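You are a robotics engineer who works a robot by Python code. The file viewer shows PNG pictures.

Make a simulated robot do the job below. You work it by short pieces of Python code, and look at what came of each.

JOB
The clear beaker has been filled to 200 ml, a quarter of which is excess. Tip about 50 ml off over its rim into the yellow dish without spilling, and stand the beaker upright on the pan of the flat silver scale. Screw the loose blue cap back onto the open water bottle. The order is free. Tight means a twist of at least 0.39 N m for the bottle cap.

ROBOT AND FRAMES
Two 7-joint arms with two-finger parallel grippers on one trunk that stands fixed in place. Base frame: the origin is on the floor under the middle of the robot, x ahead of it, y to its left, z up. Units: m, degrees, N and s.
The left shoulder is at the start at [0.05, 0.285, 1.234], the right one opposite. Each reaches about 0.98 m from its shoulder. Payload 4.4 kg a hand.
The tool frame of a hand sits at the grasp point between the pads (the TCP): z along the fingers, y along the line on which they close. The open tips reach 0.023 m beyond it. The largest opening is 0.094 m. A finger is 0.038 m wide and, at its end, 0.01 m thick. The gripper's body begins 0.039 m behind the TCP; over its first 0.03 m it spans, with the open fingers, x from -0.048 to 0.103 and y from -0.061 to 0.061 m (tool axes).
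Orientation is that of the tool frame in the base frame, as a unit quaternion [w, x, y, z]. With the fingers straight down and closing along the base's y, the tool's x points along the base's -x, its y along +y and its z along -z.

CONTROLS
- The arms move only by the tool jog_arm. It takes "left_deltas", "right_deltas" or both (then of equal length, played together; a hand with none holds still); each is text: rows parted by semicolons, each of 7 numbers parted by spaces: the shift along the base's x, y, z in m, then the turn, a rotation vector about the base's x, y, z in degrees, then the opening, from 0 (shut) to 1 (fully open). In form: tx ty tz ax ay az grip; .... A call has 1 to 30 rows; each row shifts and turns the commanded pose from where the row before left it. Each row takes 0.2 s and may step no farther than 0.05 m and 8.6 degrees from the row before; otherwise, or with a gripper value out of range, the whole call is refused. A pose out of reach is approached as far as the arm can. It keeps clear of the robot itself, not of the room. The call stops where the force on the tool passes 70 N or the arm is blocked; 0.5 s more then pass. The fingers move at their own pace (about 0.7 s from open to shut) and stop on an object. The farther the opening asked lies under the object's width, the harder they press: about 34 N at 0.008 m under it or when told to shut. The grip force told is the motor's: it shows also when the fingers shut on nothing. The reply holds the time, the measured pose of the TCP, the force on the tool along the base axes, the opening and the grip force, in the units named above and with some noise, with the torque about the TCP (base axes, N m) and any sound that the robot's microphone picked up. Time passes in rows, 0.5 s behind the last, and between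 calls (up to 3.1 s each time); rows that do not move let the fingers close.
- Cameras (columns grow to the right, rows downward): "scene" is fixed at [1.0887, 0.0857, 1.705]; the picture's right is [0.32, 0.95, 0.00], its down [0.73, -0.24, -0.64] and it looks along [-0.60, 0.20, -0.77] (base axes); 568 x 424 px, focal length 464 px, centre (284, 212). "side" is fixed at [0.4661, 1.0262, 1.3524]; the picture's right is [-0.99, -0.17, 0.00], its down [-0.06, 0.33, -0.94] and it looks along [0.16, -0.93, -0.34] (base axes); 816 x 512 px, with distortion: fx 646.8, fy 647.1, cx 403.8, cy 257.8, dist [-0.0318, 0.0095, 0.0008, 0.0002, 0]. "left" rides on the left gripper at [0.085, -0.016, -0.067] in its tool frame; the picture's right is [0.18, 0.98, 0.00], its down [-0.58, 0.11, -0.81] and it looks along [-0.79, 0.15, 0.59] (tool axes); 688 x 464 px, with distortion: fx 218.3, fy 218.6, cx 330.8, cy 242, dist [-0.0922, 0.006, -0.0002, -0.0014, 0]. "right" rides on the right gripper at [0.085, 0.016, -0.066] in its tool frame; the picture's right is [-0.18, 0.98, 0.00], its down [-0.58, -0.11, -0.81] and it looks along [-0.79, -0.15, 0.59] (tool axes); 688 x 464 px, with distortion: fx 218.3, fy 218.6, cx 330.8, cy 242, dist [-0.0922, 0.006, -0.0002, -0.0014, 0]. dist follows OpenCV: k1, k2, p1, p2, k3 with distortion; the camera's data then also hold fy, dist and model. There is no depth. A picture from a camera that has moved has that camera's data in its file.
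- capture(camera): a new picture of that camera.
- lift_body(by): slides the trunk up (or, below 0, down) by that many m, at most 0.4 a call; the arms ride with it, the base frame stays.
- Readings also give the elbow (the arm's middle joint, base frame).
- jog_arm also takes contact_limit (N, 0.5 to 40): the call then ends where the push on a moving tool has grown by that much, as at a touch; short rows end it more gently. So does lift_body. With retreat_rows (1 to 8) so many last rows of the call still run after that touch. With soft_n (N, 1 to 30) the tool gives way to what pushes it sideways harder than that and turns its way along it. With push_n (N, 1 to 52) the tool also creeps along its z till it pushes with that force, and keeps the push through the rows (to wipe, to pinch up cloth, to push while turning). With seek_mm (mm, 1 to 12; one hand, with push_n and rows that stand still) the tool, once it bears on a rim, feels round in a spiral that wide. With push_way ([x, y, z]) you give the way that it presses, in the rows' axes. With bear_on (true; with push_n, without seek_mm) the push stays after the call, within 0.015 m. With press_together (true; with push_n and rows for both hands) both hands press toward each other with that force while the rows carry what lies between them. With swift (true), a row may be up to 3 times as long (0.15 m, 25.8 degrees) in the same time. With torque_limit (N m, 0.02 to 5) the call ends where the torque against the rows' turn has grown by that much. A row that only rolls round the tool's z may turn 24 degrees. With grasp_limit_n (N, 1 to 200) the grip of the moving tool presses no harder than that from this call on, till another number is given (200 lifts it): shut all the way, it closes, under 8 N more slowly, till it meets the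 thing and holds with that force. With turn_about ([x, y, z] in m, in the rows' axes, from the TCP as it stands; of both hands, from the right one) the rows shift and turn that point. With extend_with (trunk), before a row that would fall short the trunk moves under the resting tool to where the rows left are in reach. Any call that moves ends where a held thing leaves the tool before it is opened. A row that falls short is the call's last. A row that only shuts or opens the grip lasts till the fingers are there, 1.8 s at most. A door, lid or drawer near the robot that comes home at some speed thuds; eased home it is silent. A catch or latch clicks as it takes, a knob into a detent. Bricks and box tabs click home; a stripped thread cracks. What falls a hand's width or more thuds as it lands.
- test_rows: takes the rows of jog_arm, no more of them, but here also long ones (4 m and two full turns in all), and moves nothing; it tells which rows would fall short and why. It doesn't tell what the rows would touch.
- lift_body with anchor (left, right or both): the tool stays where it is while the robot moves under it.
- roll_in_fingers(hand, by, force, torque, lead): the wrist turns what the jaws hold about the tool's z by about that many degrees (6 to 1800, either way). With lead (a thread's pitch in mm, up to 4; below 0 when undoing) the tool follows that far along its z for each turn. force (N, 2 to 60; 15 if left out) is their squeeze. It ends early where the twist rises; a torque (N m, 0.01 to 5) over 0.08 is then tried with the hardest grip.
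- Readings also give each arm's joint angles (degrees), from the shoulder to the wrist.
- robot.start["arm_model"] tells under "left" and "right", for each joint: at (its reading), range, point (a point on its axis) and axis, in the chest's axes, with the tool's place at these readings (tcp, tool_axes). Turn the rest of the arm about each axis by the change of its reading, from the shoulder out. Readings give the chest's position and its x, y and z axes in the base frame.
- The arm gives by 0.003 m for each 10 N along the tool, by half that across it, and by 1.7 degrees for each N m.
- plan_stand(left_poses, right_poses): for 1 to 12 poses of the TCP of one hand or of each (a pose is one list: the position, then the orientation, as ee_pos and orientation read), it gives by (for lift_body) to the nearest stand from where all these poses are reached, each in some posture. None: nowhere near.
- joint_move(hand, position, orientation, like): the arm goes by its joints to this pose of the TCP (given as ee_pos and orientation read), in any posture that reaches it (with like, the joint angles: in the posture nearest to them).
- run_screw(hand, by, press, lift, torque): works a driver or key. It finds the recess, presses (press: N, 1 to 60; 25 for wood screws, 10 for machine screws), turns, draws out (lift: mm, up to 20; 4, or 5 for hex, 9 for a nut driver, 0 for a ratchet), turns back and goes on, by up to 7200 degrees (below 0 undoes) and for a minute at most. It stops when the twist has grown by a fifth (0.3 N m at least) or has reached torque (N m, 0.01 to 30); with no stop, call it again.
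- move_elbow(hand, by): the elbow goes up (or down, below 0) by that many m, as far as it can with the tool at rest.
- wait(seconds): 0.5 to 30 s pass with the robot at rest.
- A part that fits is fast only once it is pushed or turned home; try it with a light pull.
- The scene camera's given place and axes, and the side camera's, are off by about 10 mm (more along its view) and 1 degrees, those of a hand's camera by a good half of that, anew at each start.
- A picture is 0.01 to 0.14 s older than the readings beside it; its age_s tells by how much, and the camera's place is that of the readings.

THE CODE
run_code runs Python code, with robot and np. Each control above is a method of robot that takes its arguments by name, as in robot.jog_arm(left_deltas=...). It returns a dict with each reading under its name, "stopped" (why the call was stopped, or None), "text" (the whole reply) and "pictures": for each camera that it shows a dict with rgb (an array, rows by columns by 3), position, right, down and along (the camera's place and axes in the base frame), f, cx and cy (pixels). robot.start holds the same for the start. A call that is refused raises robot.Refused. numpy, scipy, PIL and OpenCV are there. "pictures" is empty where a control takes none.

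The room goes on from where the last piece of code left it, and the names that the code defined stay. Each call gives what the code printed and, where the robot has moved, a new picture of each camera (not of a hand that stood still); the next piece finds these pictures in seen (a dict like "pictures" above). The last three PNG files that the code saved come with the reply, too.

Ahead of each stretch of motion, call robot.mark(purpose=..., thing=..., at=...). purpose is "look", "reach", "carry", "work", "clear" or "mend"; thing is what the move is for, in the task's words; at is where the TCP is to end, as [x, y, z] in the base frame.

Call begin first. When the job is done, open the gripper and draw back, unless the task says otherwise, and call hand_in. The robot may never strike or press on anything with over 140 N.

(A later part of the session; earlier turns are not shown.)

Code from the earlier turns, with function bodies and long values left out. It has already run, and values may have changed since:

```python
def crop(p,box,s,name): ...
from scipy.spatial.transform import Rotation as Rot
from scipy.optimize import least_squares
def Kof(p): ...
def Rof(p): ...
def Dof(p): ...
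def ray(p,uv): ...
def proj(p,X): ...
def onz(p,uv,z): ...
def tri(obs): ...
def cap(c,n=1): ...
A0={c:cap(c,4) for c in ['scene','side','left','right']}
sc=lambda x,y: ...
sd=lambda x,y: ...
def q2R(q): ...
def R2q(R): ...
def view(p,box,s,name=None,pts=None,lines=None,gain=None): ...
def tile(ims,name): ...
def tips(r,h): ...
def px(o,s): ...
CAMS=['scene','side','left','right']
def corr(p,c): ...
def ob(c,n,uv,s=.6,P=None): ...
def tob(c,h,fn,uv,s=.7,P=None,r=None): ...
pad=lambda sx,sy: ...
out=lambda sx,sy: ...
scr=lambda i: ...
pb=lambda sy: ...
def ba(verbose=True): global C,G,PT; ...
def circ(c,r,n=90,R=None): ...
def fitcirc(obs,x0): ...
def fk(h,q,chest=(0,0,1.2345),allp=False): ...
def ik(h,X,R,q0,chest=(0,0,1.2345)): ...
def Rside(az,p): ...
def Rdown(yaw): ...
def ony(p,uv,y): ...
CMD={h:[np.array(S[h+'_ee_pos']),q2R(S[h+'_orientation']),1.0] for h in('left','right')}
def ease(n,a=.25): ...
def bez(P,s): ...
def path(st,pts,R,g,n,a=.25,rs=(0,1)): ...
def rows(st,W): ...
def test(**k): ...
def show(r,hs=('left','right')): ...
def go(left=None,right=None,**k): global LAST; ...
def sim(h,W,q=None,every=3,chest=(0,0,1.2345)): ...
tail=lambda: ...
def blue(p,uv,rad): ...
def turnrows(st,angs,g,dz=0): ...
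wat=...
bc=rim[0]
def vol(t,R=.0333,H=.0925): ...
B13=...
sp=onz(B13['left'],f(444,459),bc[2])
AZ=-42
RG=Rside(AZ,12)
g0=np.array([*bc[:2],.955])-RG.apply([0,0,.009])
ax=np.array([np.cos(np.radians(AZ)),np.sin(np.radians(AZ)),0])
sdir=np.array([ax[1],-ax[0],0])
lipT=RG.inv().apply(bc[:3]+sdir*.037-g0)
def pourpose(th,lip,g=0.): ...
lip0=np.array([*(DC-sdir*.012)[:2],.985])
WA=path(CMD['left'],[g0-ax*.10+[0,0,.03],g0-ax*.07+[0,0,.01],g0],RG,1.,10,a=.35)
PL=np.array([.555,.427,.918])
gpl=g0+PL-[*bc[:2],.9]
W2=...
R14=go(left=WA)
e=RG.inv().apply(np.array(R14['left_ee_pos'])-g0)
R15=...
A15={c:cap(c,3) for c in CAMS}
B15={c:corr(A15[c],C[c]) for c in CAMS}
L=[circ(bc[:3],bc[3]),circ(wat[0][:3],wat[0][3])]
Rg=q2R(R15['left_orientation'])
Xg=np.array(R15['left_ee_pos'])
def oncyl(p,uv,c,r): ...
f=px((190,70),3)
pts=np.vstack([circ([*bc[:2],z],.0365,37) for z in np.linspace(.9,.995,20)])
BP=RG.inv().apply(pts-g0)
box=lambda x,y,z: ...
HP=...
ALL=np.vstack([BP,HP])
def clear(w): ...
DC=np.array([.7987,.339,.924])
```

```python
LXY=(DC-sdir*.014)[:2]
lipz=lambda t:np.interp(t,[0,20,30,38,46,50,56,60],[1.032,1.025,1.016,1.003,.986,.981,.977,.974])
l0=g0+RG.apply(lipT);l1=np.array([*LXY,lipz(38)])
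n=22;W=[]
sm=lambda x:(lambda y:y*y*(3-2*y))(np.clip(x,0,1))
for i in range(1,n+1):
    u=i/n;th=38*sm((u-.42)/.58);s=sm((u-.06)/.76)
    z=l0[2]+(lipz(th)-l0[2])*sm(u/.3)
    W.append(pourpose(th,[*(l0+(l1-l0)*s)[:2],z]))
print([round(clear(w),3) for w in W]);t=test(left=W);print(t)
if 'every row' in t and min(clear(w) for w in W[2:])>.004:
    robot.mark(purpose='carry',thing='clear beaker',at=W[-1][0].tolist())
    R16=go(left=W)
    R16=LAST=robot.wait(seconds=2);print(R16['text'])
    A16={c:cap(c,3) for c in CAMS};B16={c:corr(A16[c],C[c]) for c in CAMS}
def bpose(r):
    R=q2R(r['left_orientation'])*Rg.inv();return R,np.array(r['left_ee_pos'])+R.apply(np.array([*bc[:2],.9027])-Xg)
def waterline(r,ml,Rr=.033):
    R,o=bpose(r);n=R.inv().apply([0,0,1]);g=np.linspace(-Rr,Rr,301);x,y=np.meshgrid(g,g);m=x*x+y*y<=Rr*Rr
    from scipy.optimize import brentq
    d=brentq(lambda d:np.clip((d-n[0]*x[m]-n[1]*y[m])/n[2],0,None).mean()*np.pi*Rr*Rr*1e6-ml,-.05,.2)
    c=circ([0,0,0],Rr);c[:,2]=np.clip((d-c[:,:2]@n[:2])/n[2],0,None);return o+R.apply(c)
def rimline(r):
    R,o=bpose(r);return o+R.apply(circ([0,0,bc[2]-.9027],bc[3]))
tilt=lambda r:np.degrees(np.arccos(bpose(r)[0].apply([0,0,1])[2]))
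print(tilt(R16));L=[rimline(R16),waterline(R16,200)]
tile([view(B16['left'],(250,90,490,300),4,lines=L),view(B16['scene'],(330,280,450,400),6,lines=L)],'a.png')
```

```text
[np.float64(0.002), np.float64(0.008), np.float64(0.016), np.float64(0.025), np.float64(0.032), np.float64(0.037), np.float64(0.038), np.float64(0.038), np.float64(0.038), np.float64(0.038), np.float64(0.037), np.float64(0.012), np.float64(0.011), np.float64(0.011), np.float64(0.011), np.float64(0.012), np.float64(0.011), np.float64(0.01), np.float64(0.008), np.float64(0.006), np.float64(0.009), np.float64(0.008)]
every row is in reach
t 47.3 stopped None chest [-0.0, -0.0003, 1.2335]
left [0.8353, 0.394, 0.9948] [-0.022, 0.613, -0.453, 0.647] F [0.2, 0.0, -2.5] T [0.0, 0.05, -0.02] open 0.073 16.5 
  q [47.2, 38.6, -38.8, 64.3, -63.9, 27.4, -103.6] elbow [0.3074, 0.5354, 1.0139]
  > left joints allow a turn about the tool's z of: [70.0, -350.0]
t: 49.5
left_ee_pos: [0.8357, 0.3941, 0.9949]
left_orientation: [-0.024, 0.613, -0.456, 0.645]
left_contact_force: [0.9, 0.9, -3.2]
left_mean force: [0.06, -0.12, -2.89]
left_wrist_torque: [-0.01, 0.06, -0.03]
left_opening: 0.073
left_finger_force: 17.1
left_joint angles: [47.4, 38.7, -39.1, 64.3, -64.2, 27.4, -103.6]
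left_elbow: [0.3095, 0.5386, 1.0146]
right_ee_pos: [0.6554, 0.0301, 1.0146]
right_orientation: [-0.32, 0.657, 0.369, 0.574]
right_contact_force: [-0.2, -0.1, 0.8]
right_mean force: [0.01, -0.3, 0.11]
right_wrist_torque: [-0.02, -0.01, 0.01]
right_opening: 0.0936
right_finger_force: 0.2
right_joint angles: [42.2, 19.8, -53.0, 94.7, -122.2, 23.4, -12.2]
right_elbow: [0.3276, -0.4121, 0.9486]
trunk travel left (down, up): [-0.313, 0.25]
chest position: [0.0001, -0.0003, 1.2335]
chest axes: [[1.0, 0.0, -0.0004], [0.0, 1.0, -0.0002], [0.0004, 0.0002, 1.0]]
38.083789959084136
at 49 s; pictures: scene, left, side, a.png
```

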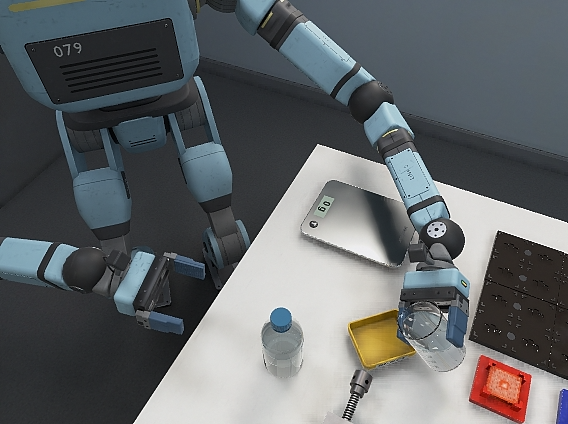

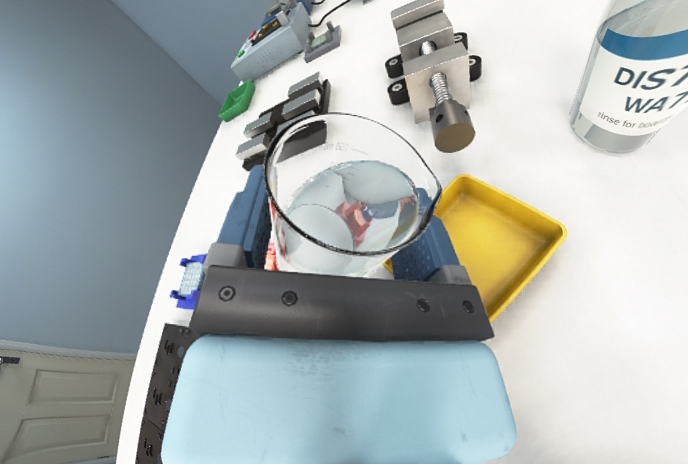

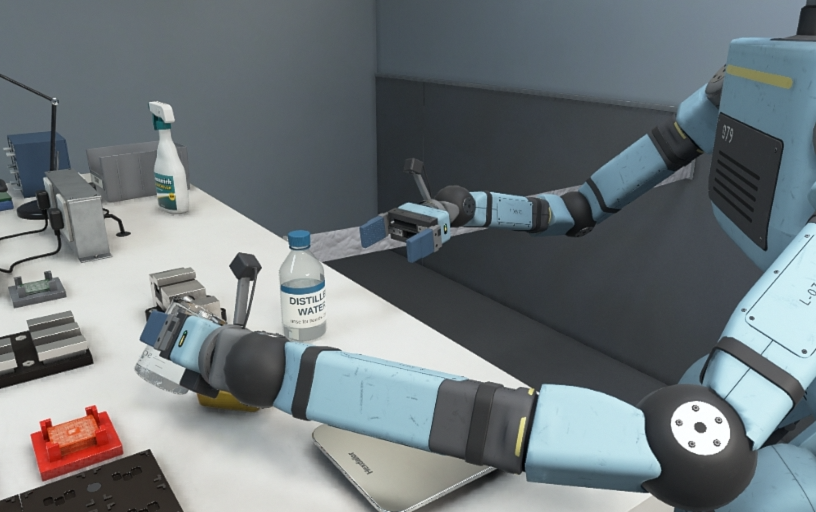

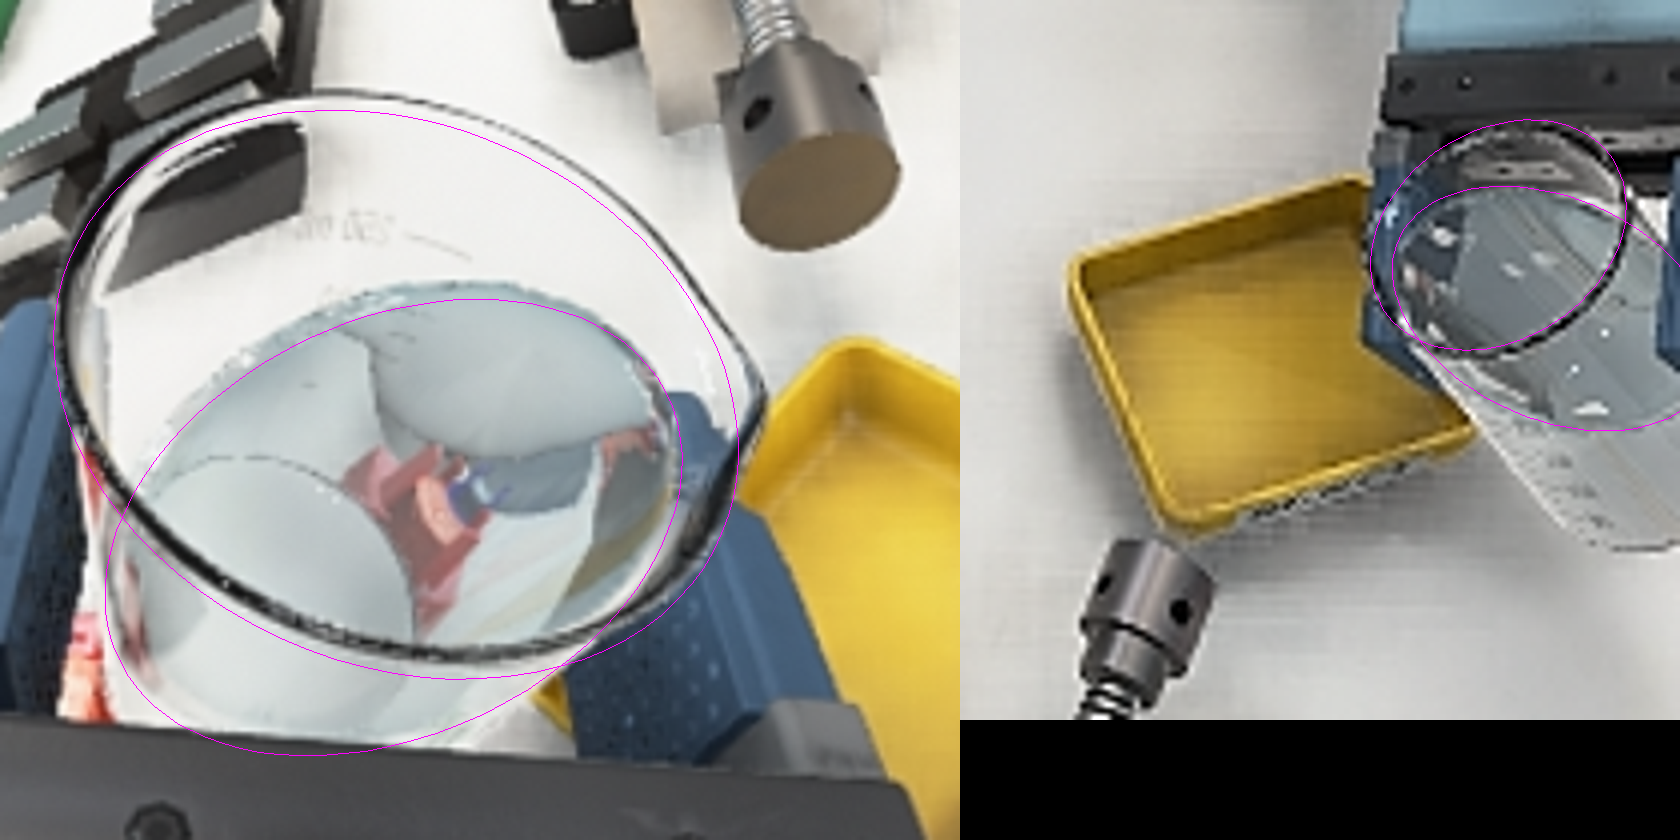

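```python
def back(r,P):
    R,o=bpose(r);return np.array([*bc[:2],.9027])+R.inv().apply(P-o)
def hv(pic,r,mls,s=4):
    p=dict(B15['left']);p['rgb']=pic['rgb']
    return view(p,(255,100,465,285),s,lines=[back(r,rimline(r))]+[back(r,waterline(r,m)) for m in mls])
pp=lambda t:pourpose(t,[*LXY,lipz(t)])
W=[pp(38+14*s) for s in ease(10,.3)]+[pp(52)]*3
print([round(clear(w),3) for w in W])
robot.mark(purpose='work',thing='clear beaker',at=W[-1][0].tolist())
R17=go(left=W);A17={c:cap(c,1) for c in ['left','scene','right']}
print(tilt(R17),R17.get('left_mean force'))
tile([hv(A16['left'],R16,[200]),hv(A17['left'],R17,[200,175,150])],'a.png')
tile([view(A17['scene'],(335,285,465,385),7),view(A17['right'],(250,15,370,135),6)],'b.png')
```

```text
[np.float64(0.008), np.float64(0.01), np.float64(0.008), np.float64(0.01), np.float64(0.008), np.float64(0.01), np.float64(0.01), np.float64(0.009), np.float64(0.009), np.float64(0.008), np.float64(0.008), np.float64(0.008), np.float64(0.008)]
t 52.1 stopped None chest [0.0001, -0.0003, 1.2335]
left [0.8372, 0.3934, 0.9852] [-0.115, 0.554, -0.508, 0.649] F [0.3, -0.6, -3.5] T [-0.01, 0.07, -0.01] open 0.0729 16.3 
  q [44.5, 36.5, -34.4, 64.1, -65.7, 26.1, -119.5] elbow [0.303, 0.526, 0.997]
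  > left joints allow a turn about the tool's z of: [50.0, -360.0]
51.88291034719484 [-0.07, -0.02, -2.67]
at 53 s; pictures: scene, left, side, a.png, b.png
```

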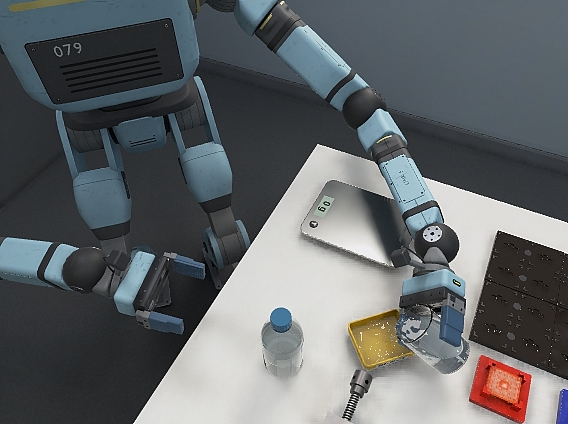

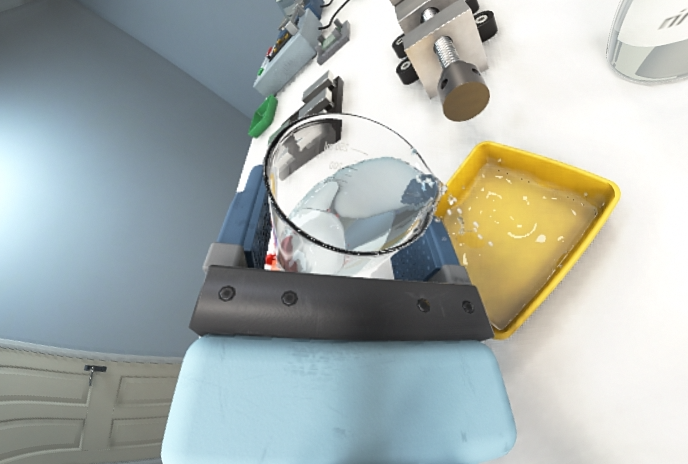

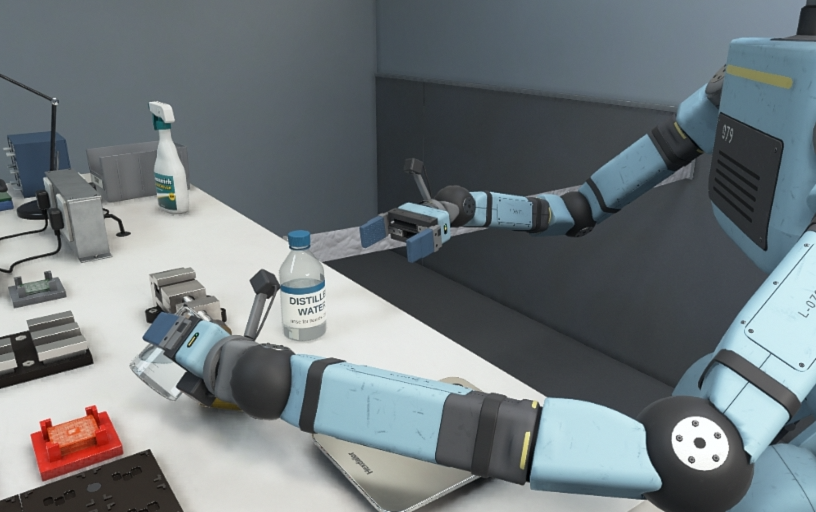

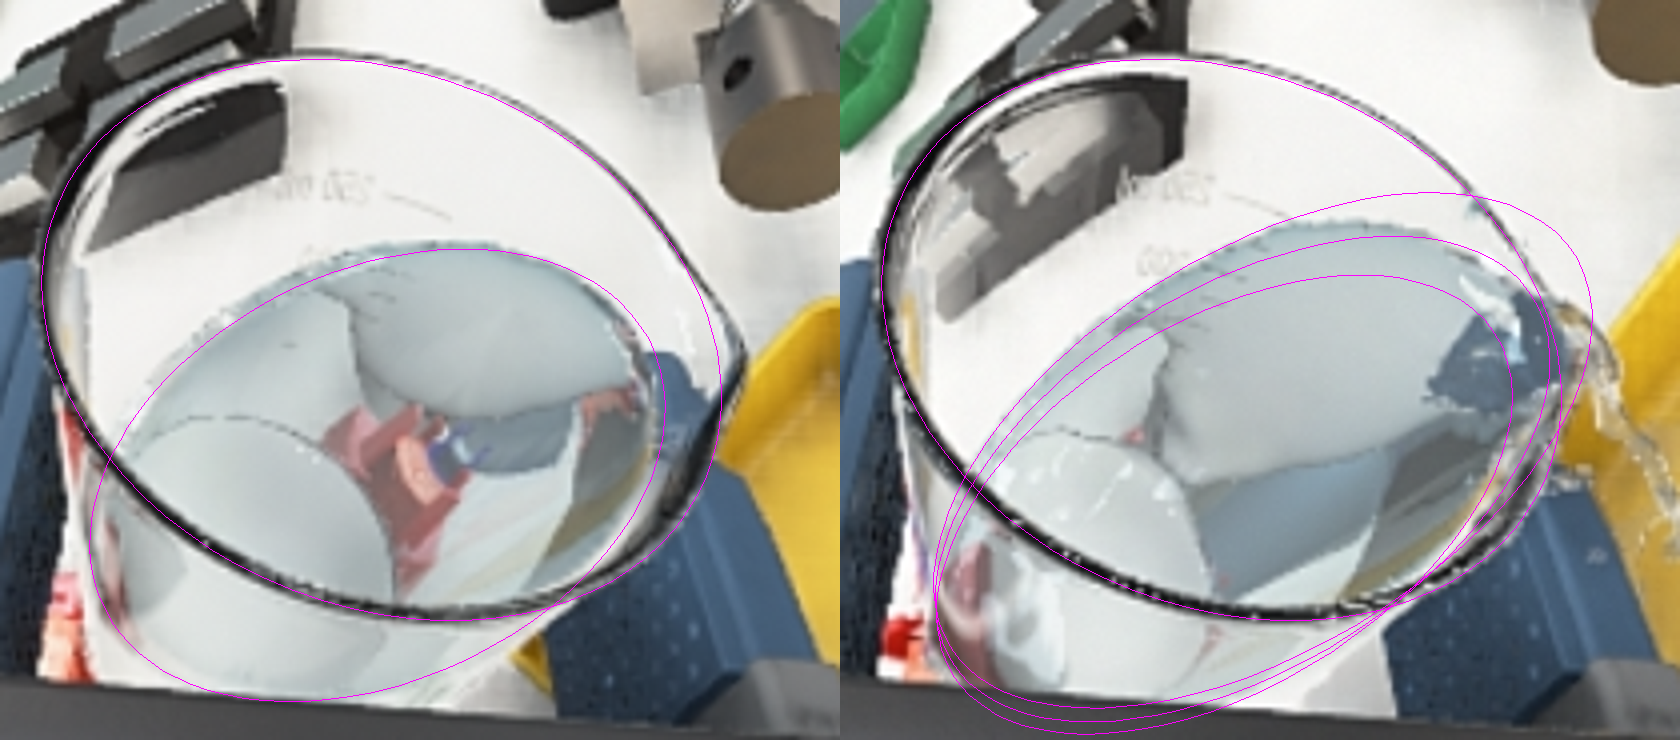

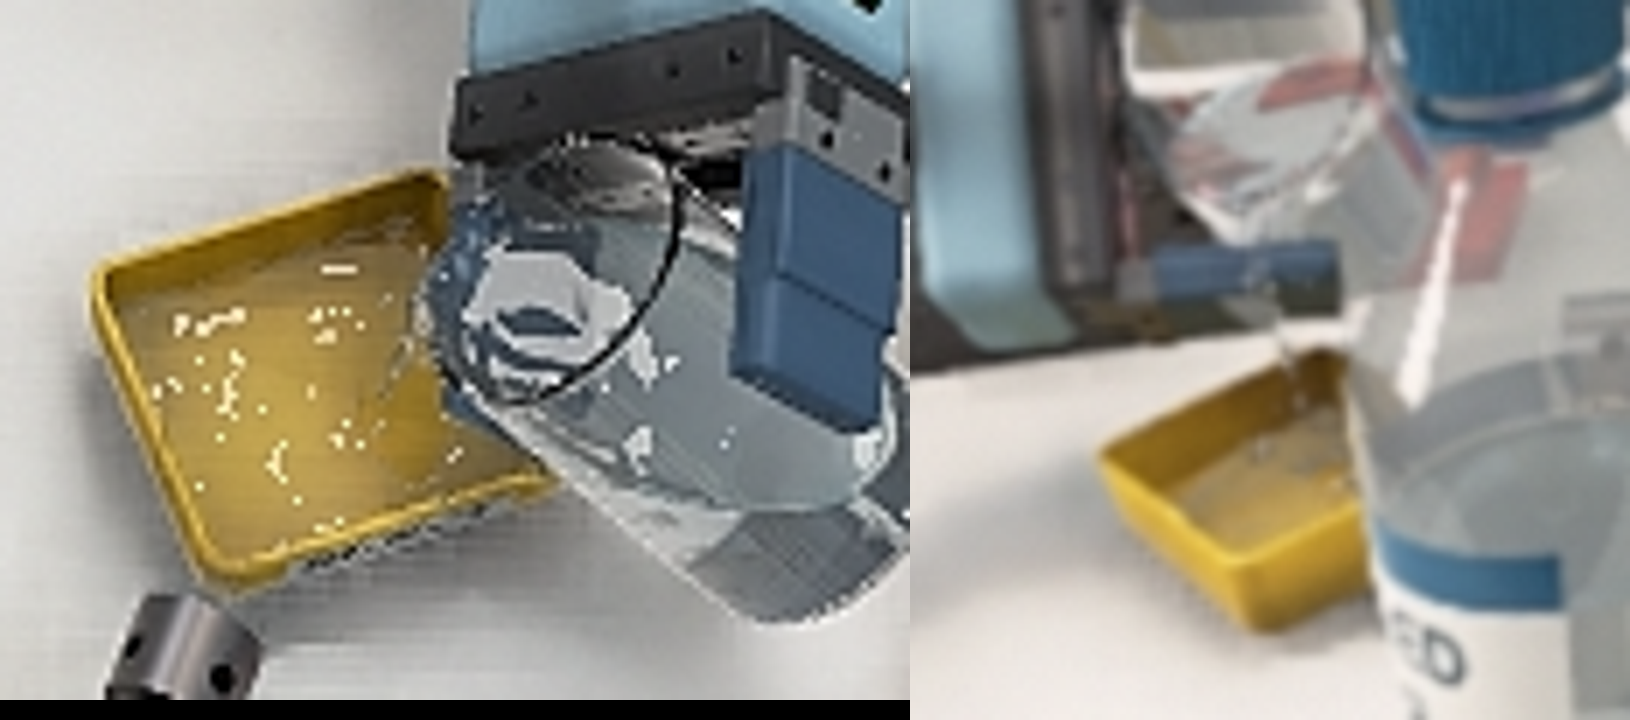

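```python
R18=LAST=robot.wait(seconds=.5);print(R18['t'],tilt(R18),R18['left_mean force'])
A18={c:cap(c,1) for c in ['left','scene','right']}
tile([hv(A18['left'],R18,[]),hv(A18['left'],R18,[200,175,150])],'a.png')
tile([view(A18['scene'],(335,285,465,385),6),view(A18['left'],(420,130,630,345),4)],'b.png')
```

```text
57.3 51.88291034719484 [0.02, -0.02, -2.68]
at 58 s; pictures: scene, side, a.png, b.png
```

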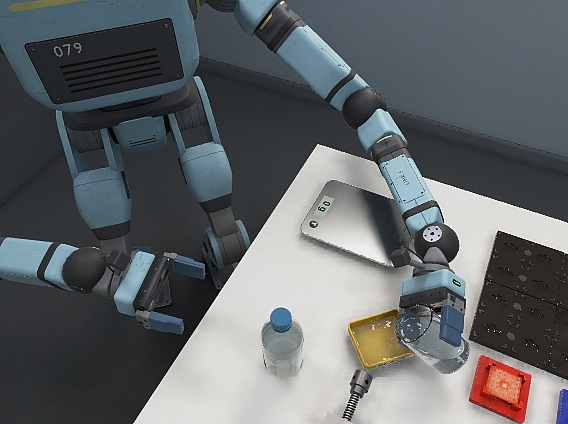

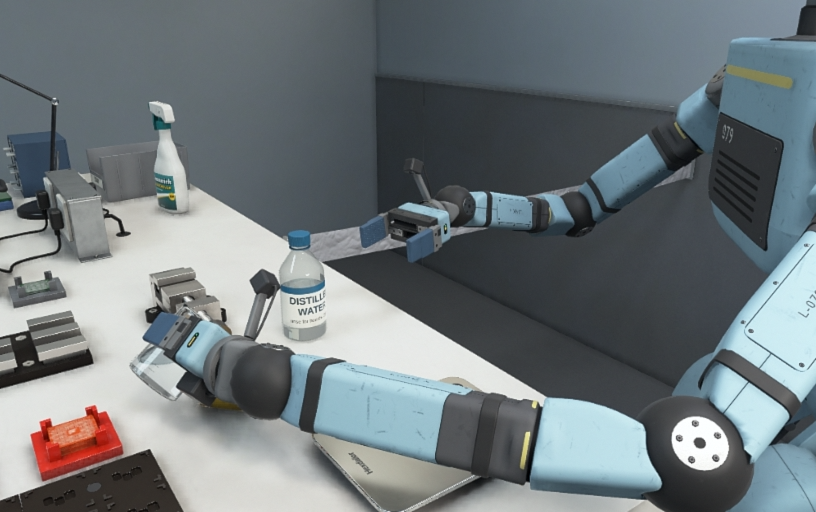

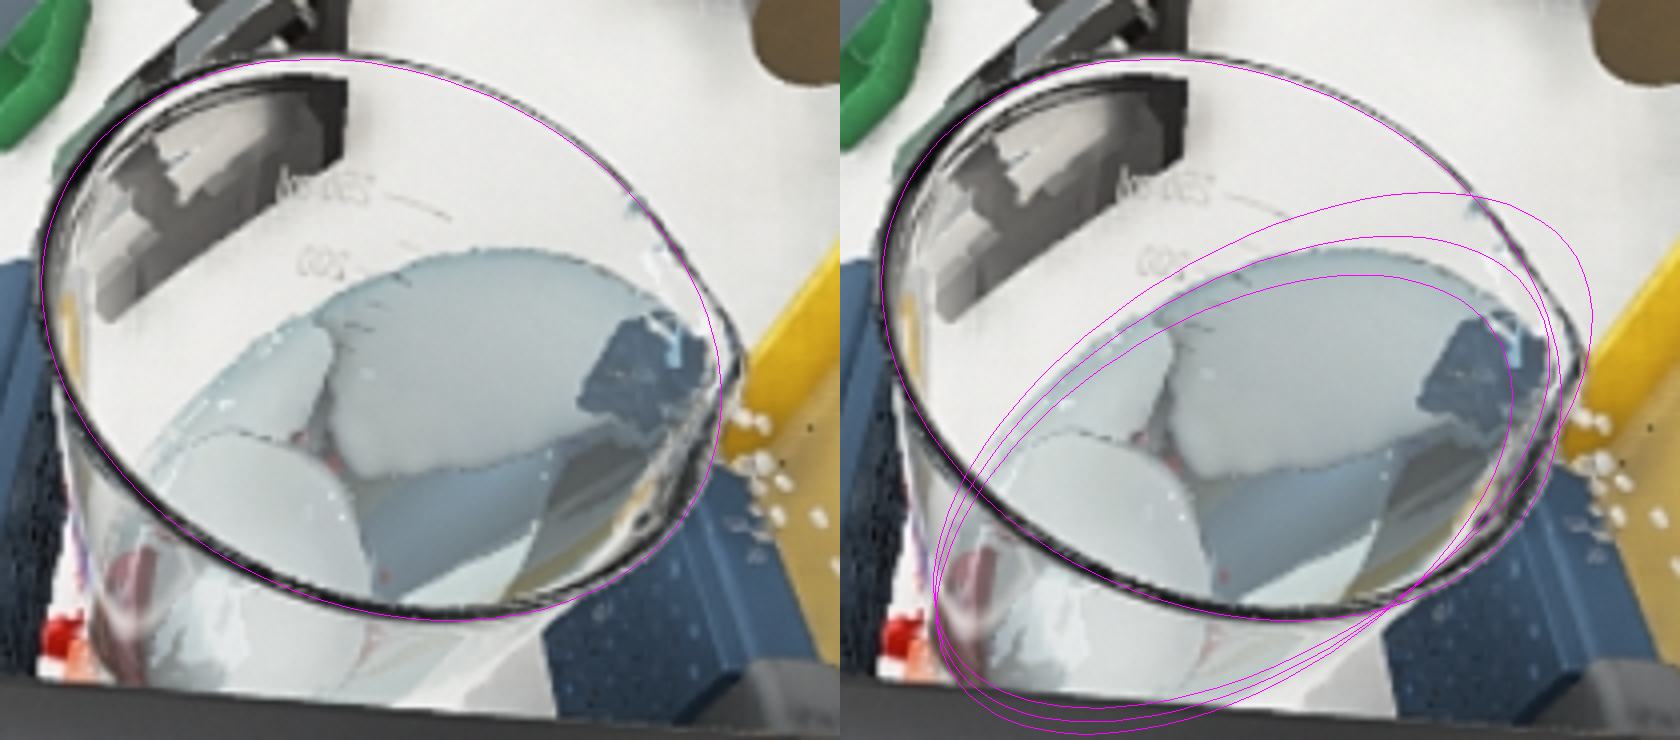

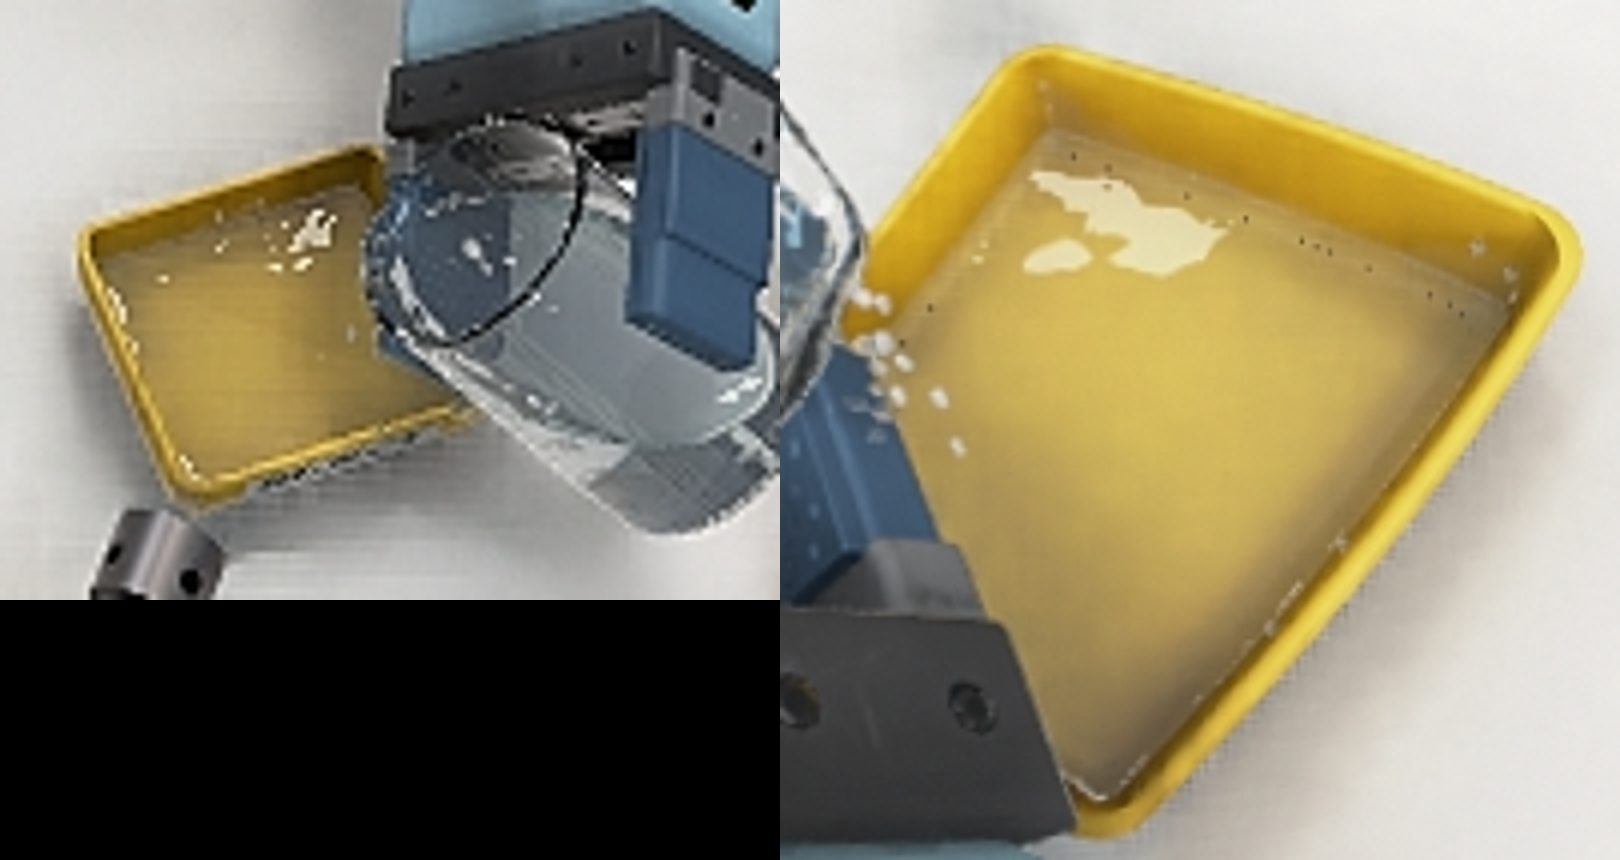

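```python
A19={'left':cap('left',1)}
cam15=B15['left']
def edge(pic,cols):
    a=pic['rgb'].astype(float);o=[]
    for x in cols:
        s=a[:,x-1:x+2].mean(1);d=s[:,2]-s[:,0]
        y0=int(np.interp(x,[285,300,340,380,405,415],[175,160,148,148,162,172]))
        for y in range(y0,235):
            if d[y]>6 and d[y+1]>6 and d[y+3]>5: o.append((x,y-(d[y]-6)/max(d[y]-d[y-1],1e-3) if d[y-1]<6 else y));break
    return o
def level(pic,r,cols=range(296,400,2),Rr=.0333,c=None):
    c=bc[:2]+ax[:2]*.0007 if c is None else c
    P=np.array([oncyl(cam15,u,c,Rr) for u in edge(pic,cols)]);P=P[~np.isnan(P).any(1)]
    s=(P[:,:2]-c)@sdir[:2];o=least_squares(lambda k:(k[0]+k[1]*s-P[:,2])*2000,[.95,1],loss='soft_l1')
    return dict(z0=round(o.x[0],4),slope=round(np.degrees(np.arctan(o.x[1])),1),tilt=round(tilt(r),1),ml=round((o.x[0]-.9027)*np.pi*.033**2*1e6,1),n=len(P),rms=round(np.median(abs(o.fun))/2,2),srange=(s.min().round(3),s.max().round(3)))
for A,r in((A15,R15),(A16,R16),(A17,R17),(A18,R18),(A19,R18)): print(level(A['left'],r))
tile([hv(A19['left'],R18,[175,150]),view(A19['left'],(420,130,630,345),4)],'a.png')
```

```text
{'z0': np.float64(0.9614), 'slope': np.float64(-1.0), 'tilt': np.float64(0.0), 'ml': np.float64(200.9), 'n': 52, 'rms': np.float64(0.06), 'srange': (np.float64(-0.025), np.float64(0.033))}
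{'z0': np.float64(0.963), 'slope': np.float64(35.1), 'tilt': np.float64(38.1), 'ml': np.float64(206.4), 'n': 52, 'rms': np.float64(0.61), 'srange': (np.float64(-0.024), np.float64(0.027))}
{'z0': np.float64(0.9595), 'slope': np.float64(49.3), 'tilt': np.float64(51.9), 'ml': np.float64(194.4), 'n': 52, 'rms': np.float64(0.7), 'srange': (np.float64(-0.024), np.float64(0.025))}
{'z0': np.float64(0.954), 'slope': np.float64(49.1), 'tilt': np.float64(51.9), 'ml': np.float64(175.6), 'n': 52, 'rms': np.float64(0.45), 'srange': (np.float64(-0.023), np.float64(0.026))}
{'z0': np.float64(0.952), 'slope': np.float64(51.1), 'tilt': np.float64(51.9), 'ml': np.float64(168.7), 'n': 52, 'rms': np.float64(1.73), 'srange': (np.float64(-0.023), np.float64(0.027))}
at 62 s; pictures: a.png
```

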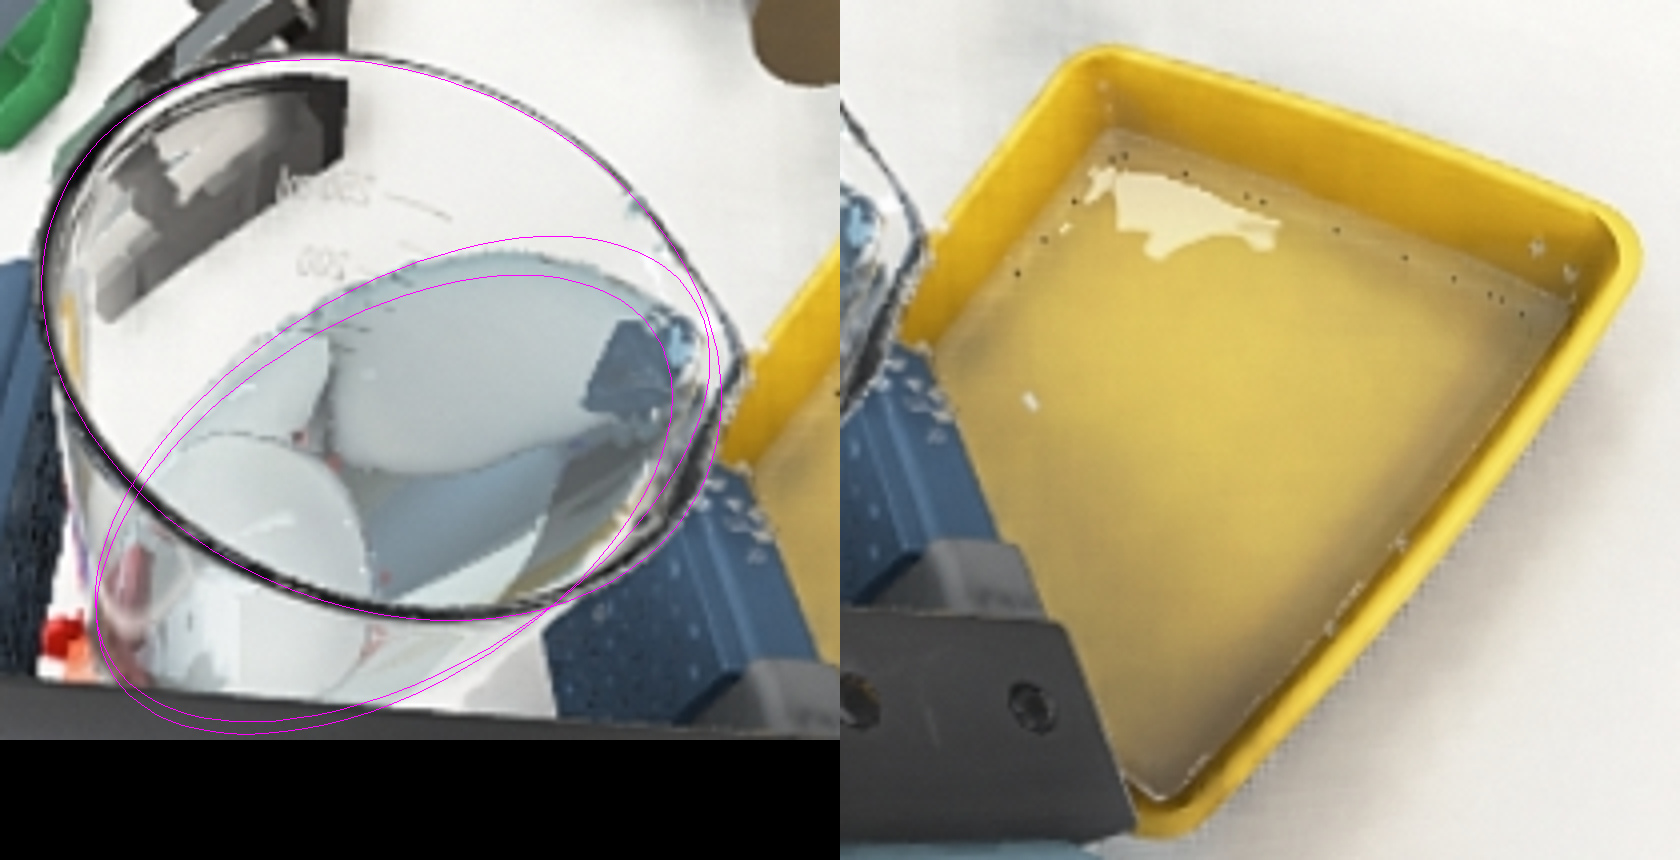

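```python
W=[pp(t) for t in(53.2,55,56)]+[pp(56)]*8+[pp(56*(1-s)) for s in ease(13,.25)]
print(min(clear(w) for w in W))
robot.mark(purpose='work',thing='clear beaker',at=W[-1][0].tolist())
R20=go(left=W)
for i in range(3):
    A20={'left':cap('left',1)};print(level(A20['left'],R20,cols=range(300,385,2)))
A20['scene']=cap('scene');A20['right']=cap('right')
tile([hv(A20['left'],R20,[]),hv(A20['left'],R20,[200,175,150,125])],'a.png')
tile([view(A20['scene'],(335,270,475,390),7),view(A20['right'],(250,15,370,135),6)],'b.png')
```

```text
0.005879625281755119
t 67.6 stopped None chest [-0.0, -0.0004, 1.2335]
left [0.826, 0.3828, 0.9954] [0.226, 0.726, -0.276, 0.589] F [-0.2, 0.6, -3.0] T [0.01, 0.01, 0.04] open 0.0729 16.0 
  q [50.8, 40.9, -45.9, 63.5, -54.9, 32.7, -70.6] elbow [0.3138, 0.5501, 1.0392]
  > left joints allow a turn about the tool's z of: [110.0, -300.0]
{'z0': np.float64(0.918), 'slope': np.float64(39.2), 'tilt': np.float64(0.4), 'ml': np.float64(52.4), 'n': 36, 'rms': np.float64(11.13), 'srange': (np.float64(-0.022), np.float64(0.033))}
{'z0': np.float64(0.9175), 'slope': np.float64(39.8), 'tilt': np.float64(0.4), 'ml': np.float64(50.6), 'n': 36, 'rms': np.float64(10.3), 'srange': (np.float64(-0.022), np.float64(0.033))}
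{'z0': np.float64(0.9162), 'slope': np.float64(41.0), 'tilt': np.float64(0.4), 'ml': np.float64(46.2), 'n': 36, 'rms': np.float64(10.85), 'srange': (np.float64(-0.022), np.float64(0.033))}
at 68 s; pictures: scene, left, side, a.png, b.png
```

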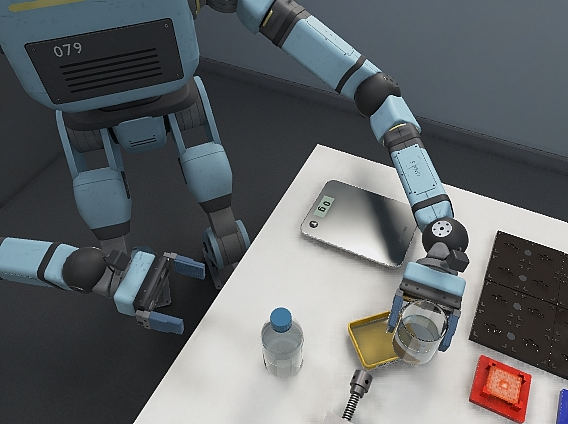

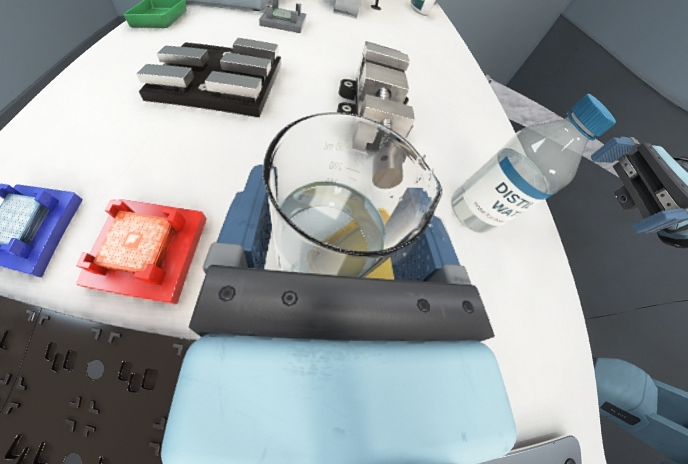

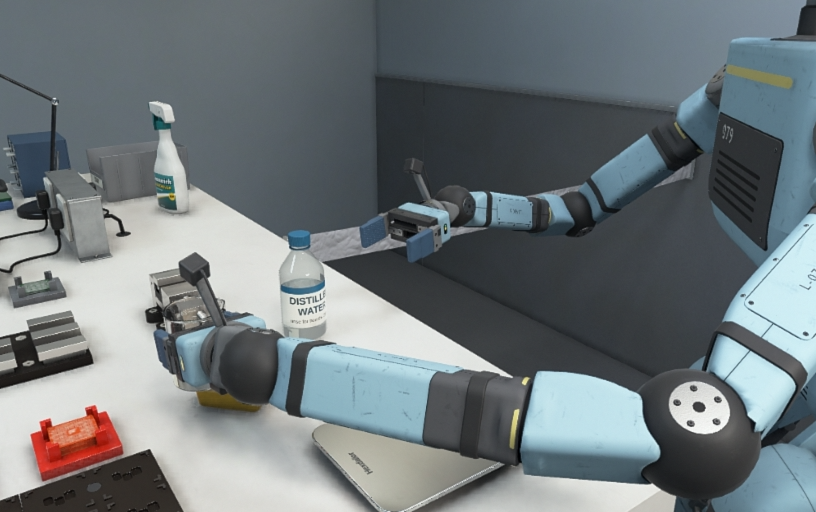

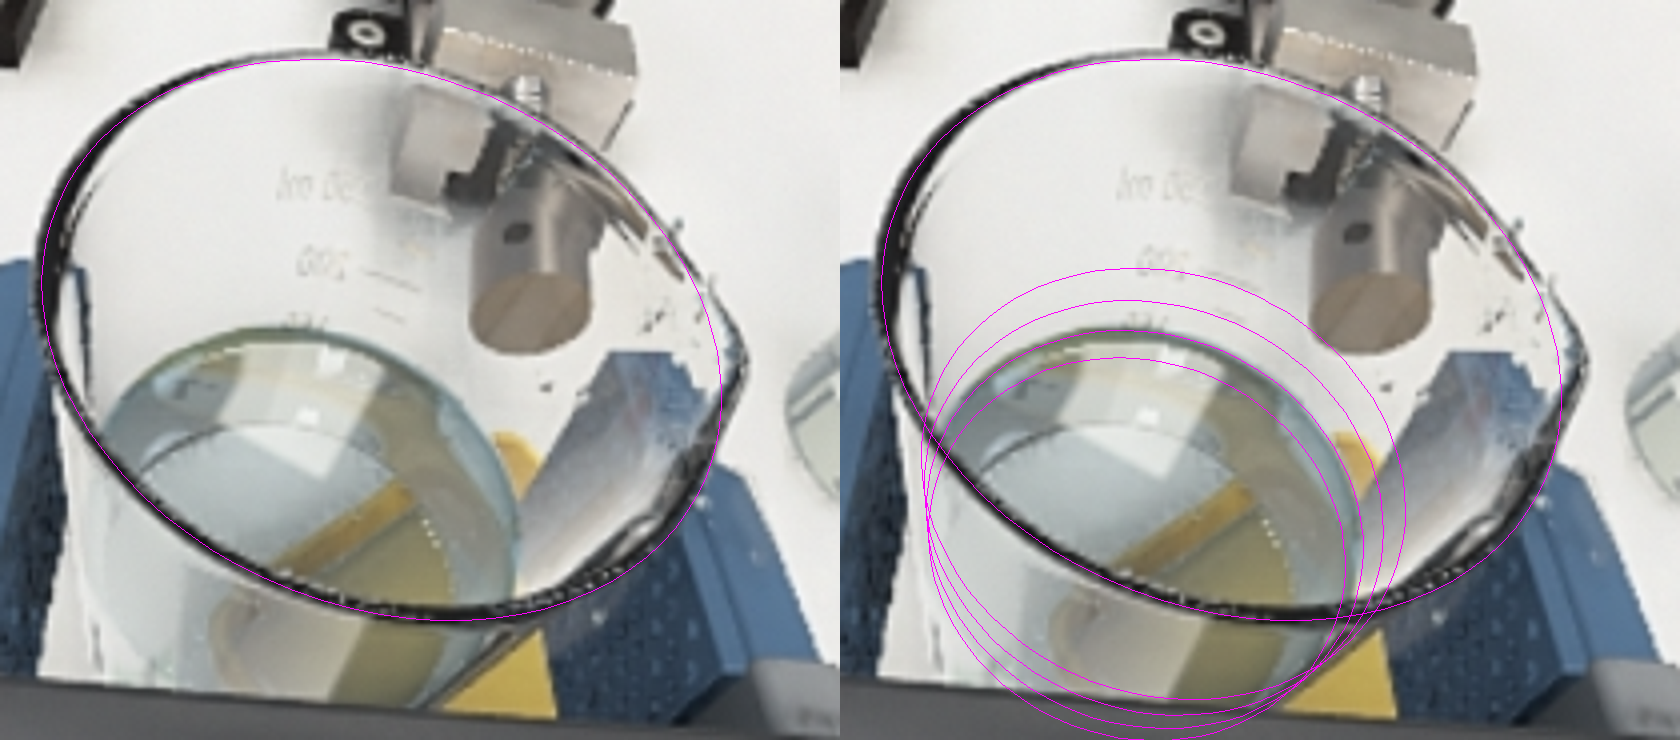

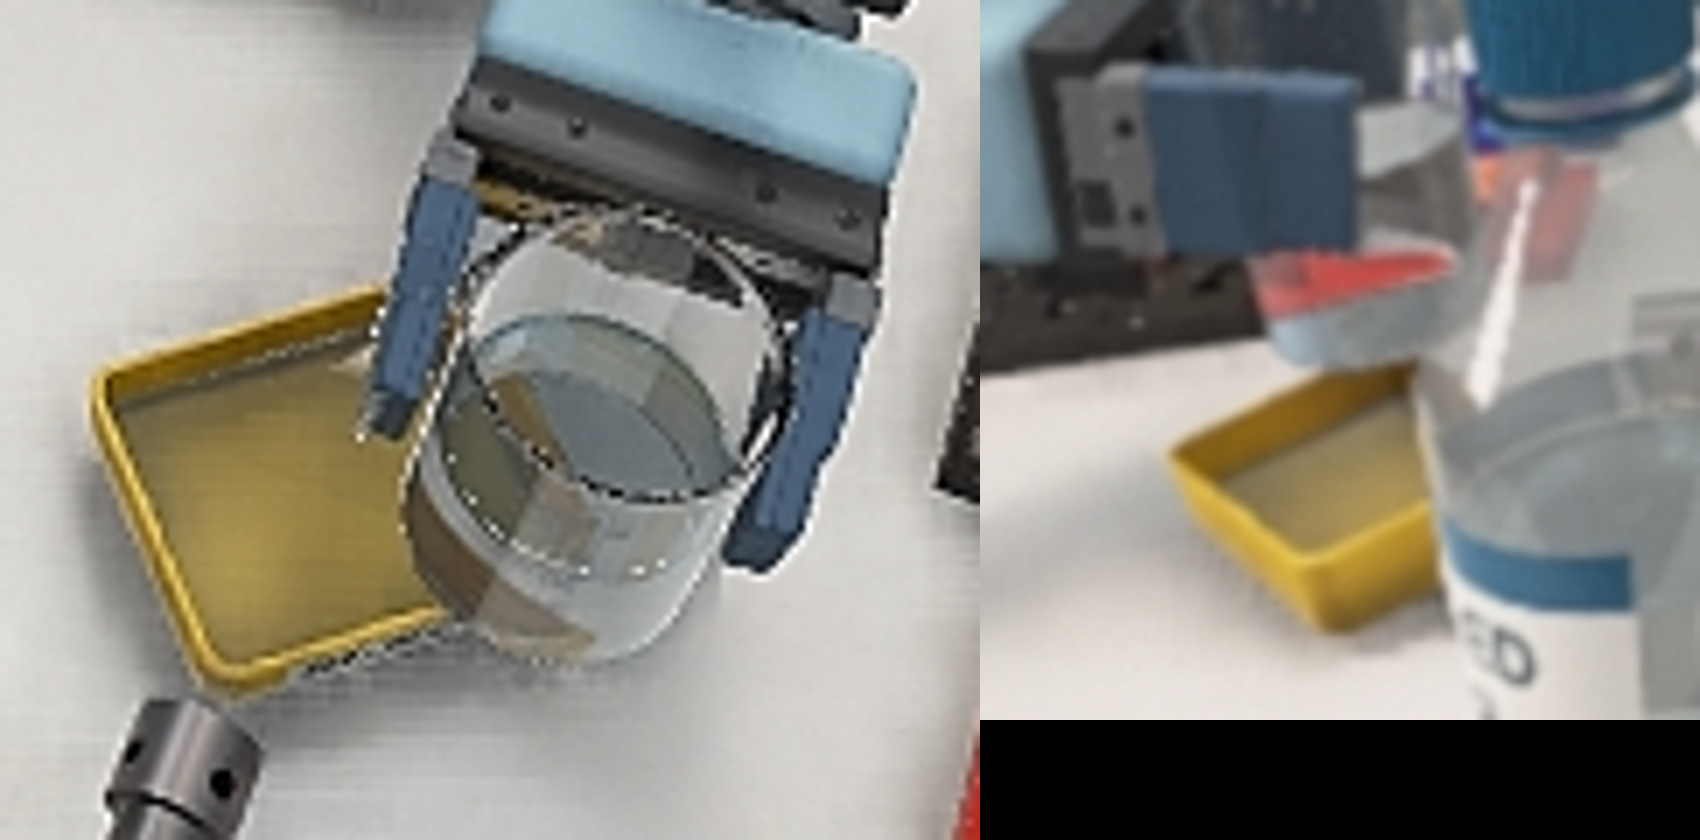

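```python
gpl=g0+PL-[*bc[:2],.9]
s0=CMD['left'][0]
W=path(CMD['left'],[s0+[-.06,.01,.012],gpl+[.03,0,.06],gpl+[0,0,.045],gpl+[0,0,.006]],RG,0,16,a=.45)
print([round(clear(w),3) for w in W]);t=test(left=W);print(t)
if 'every row' in t:
    robot.mark(purpose='carry',thing='clear beaker',at=gpl.tolist())
    R21=go(left=W)
    if R21['stopped'] is None:
        R22=go(left=path(CMD['left'],[gpl-[0,0,.003]],RG,0,5,a=.1),contact_limit=2.5)
A22={c:cap(c) for c in CAMS}
tile([view(A22['scene'],(290,130,440,280),5),view(A22['scene'],(335,280,475,400),6)],'a.png')
view(A22['right'],(90,50,260,210),6,'b.png')
```

```text
[np.float64(0.014), np.float64(0.015), np.float64(0.018), np.float64(0.021), np.float64(0.025), np.float64(0.028), np.float64(0.056), np.float64(0.041), np.float64(0.043), np.float64(0.043), np.float64(0.042), np.float64(0.038), np.float64(0.03), np.float64(0.018), np.float64(0.009), np.float64(0.006)]
every row is in reach
t 71.2 stopped None chest [-0.0002, -0.0004, 1.2337]
left [0.5469, 0.4324, 0.9801] [0.228, 0.724, -0.279, 0.588] F [-0.4, 0.0, -2.6] T [0.01, -0.01, -0.01] open 0.0729 16.5 
  q [-2.5, 70.7, -15.4, 109.2, -32.9, 18.5, -84.9] elbow [0.0631, 0.6803, 1.0906]
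  > left joints allow a turn about the tool's z of: [120.0, -320.0]
t 72.7 stopped stopped in row 5 (left hand): the force on the tool changed by as much as was asked; the commanded pose now lies on the row's line, as far along as the tool got chest [-0.0003, -0.0006, 1.2337]
left [0.5489, 0.432, 0.9756] [0.227, 0.724, -0.28, 0.588] F [0.8, -0.5, 0.6] T [0.02, -0.02, 0.0] open 0.0729 15.2 
  q [-2.1, 70.0, -15.9, 108.6, -33.4, 18.7, -85.2] elbow [0.0654, 0.6787, 1.0839]
  > left joints allow a turn about the tool's z of: [110.0, -320.0]
  > stopped in row 5 (left hand): the force on the tool changed by as much as was asked; the commanded pose now lies on the row's line, as far along as the tool got
at 73 s; pictures: scene, left, side, a.png, b.png
```

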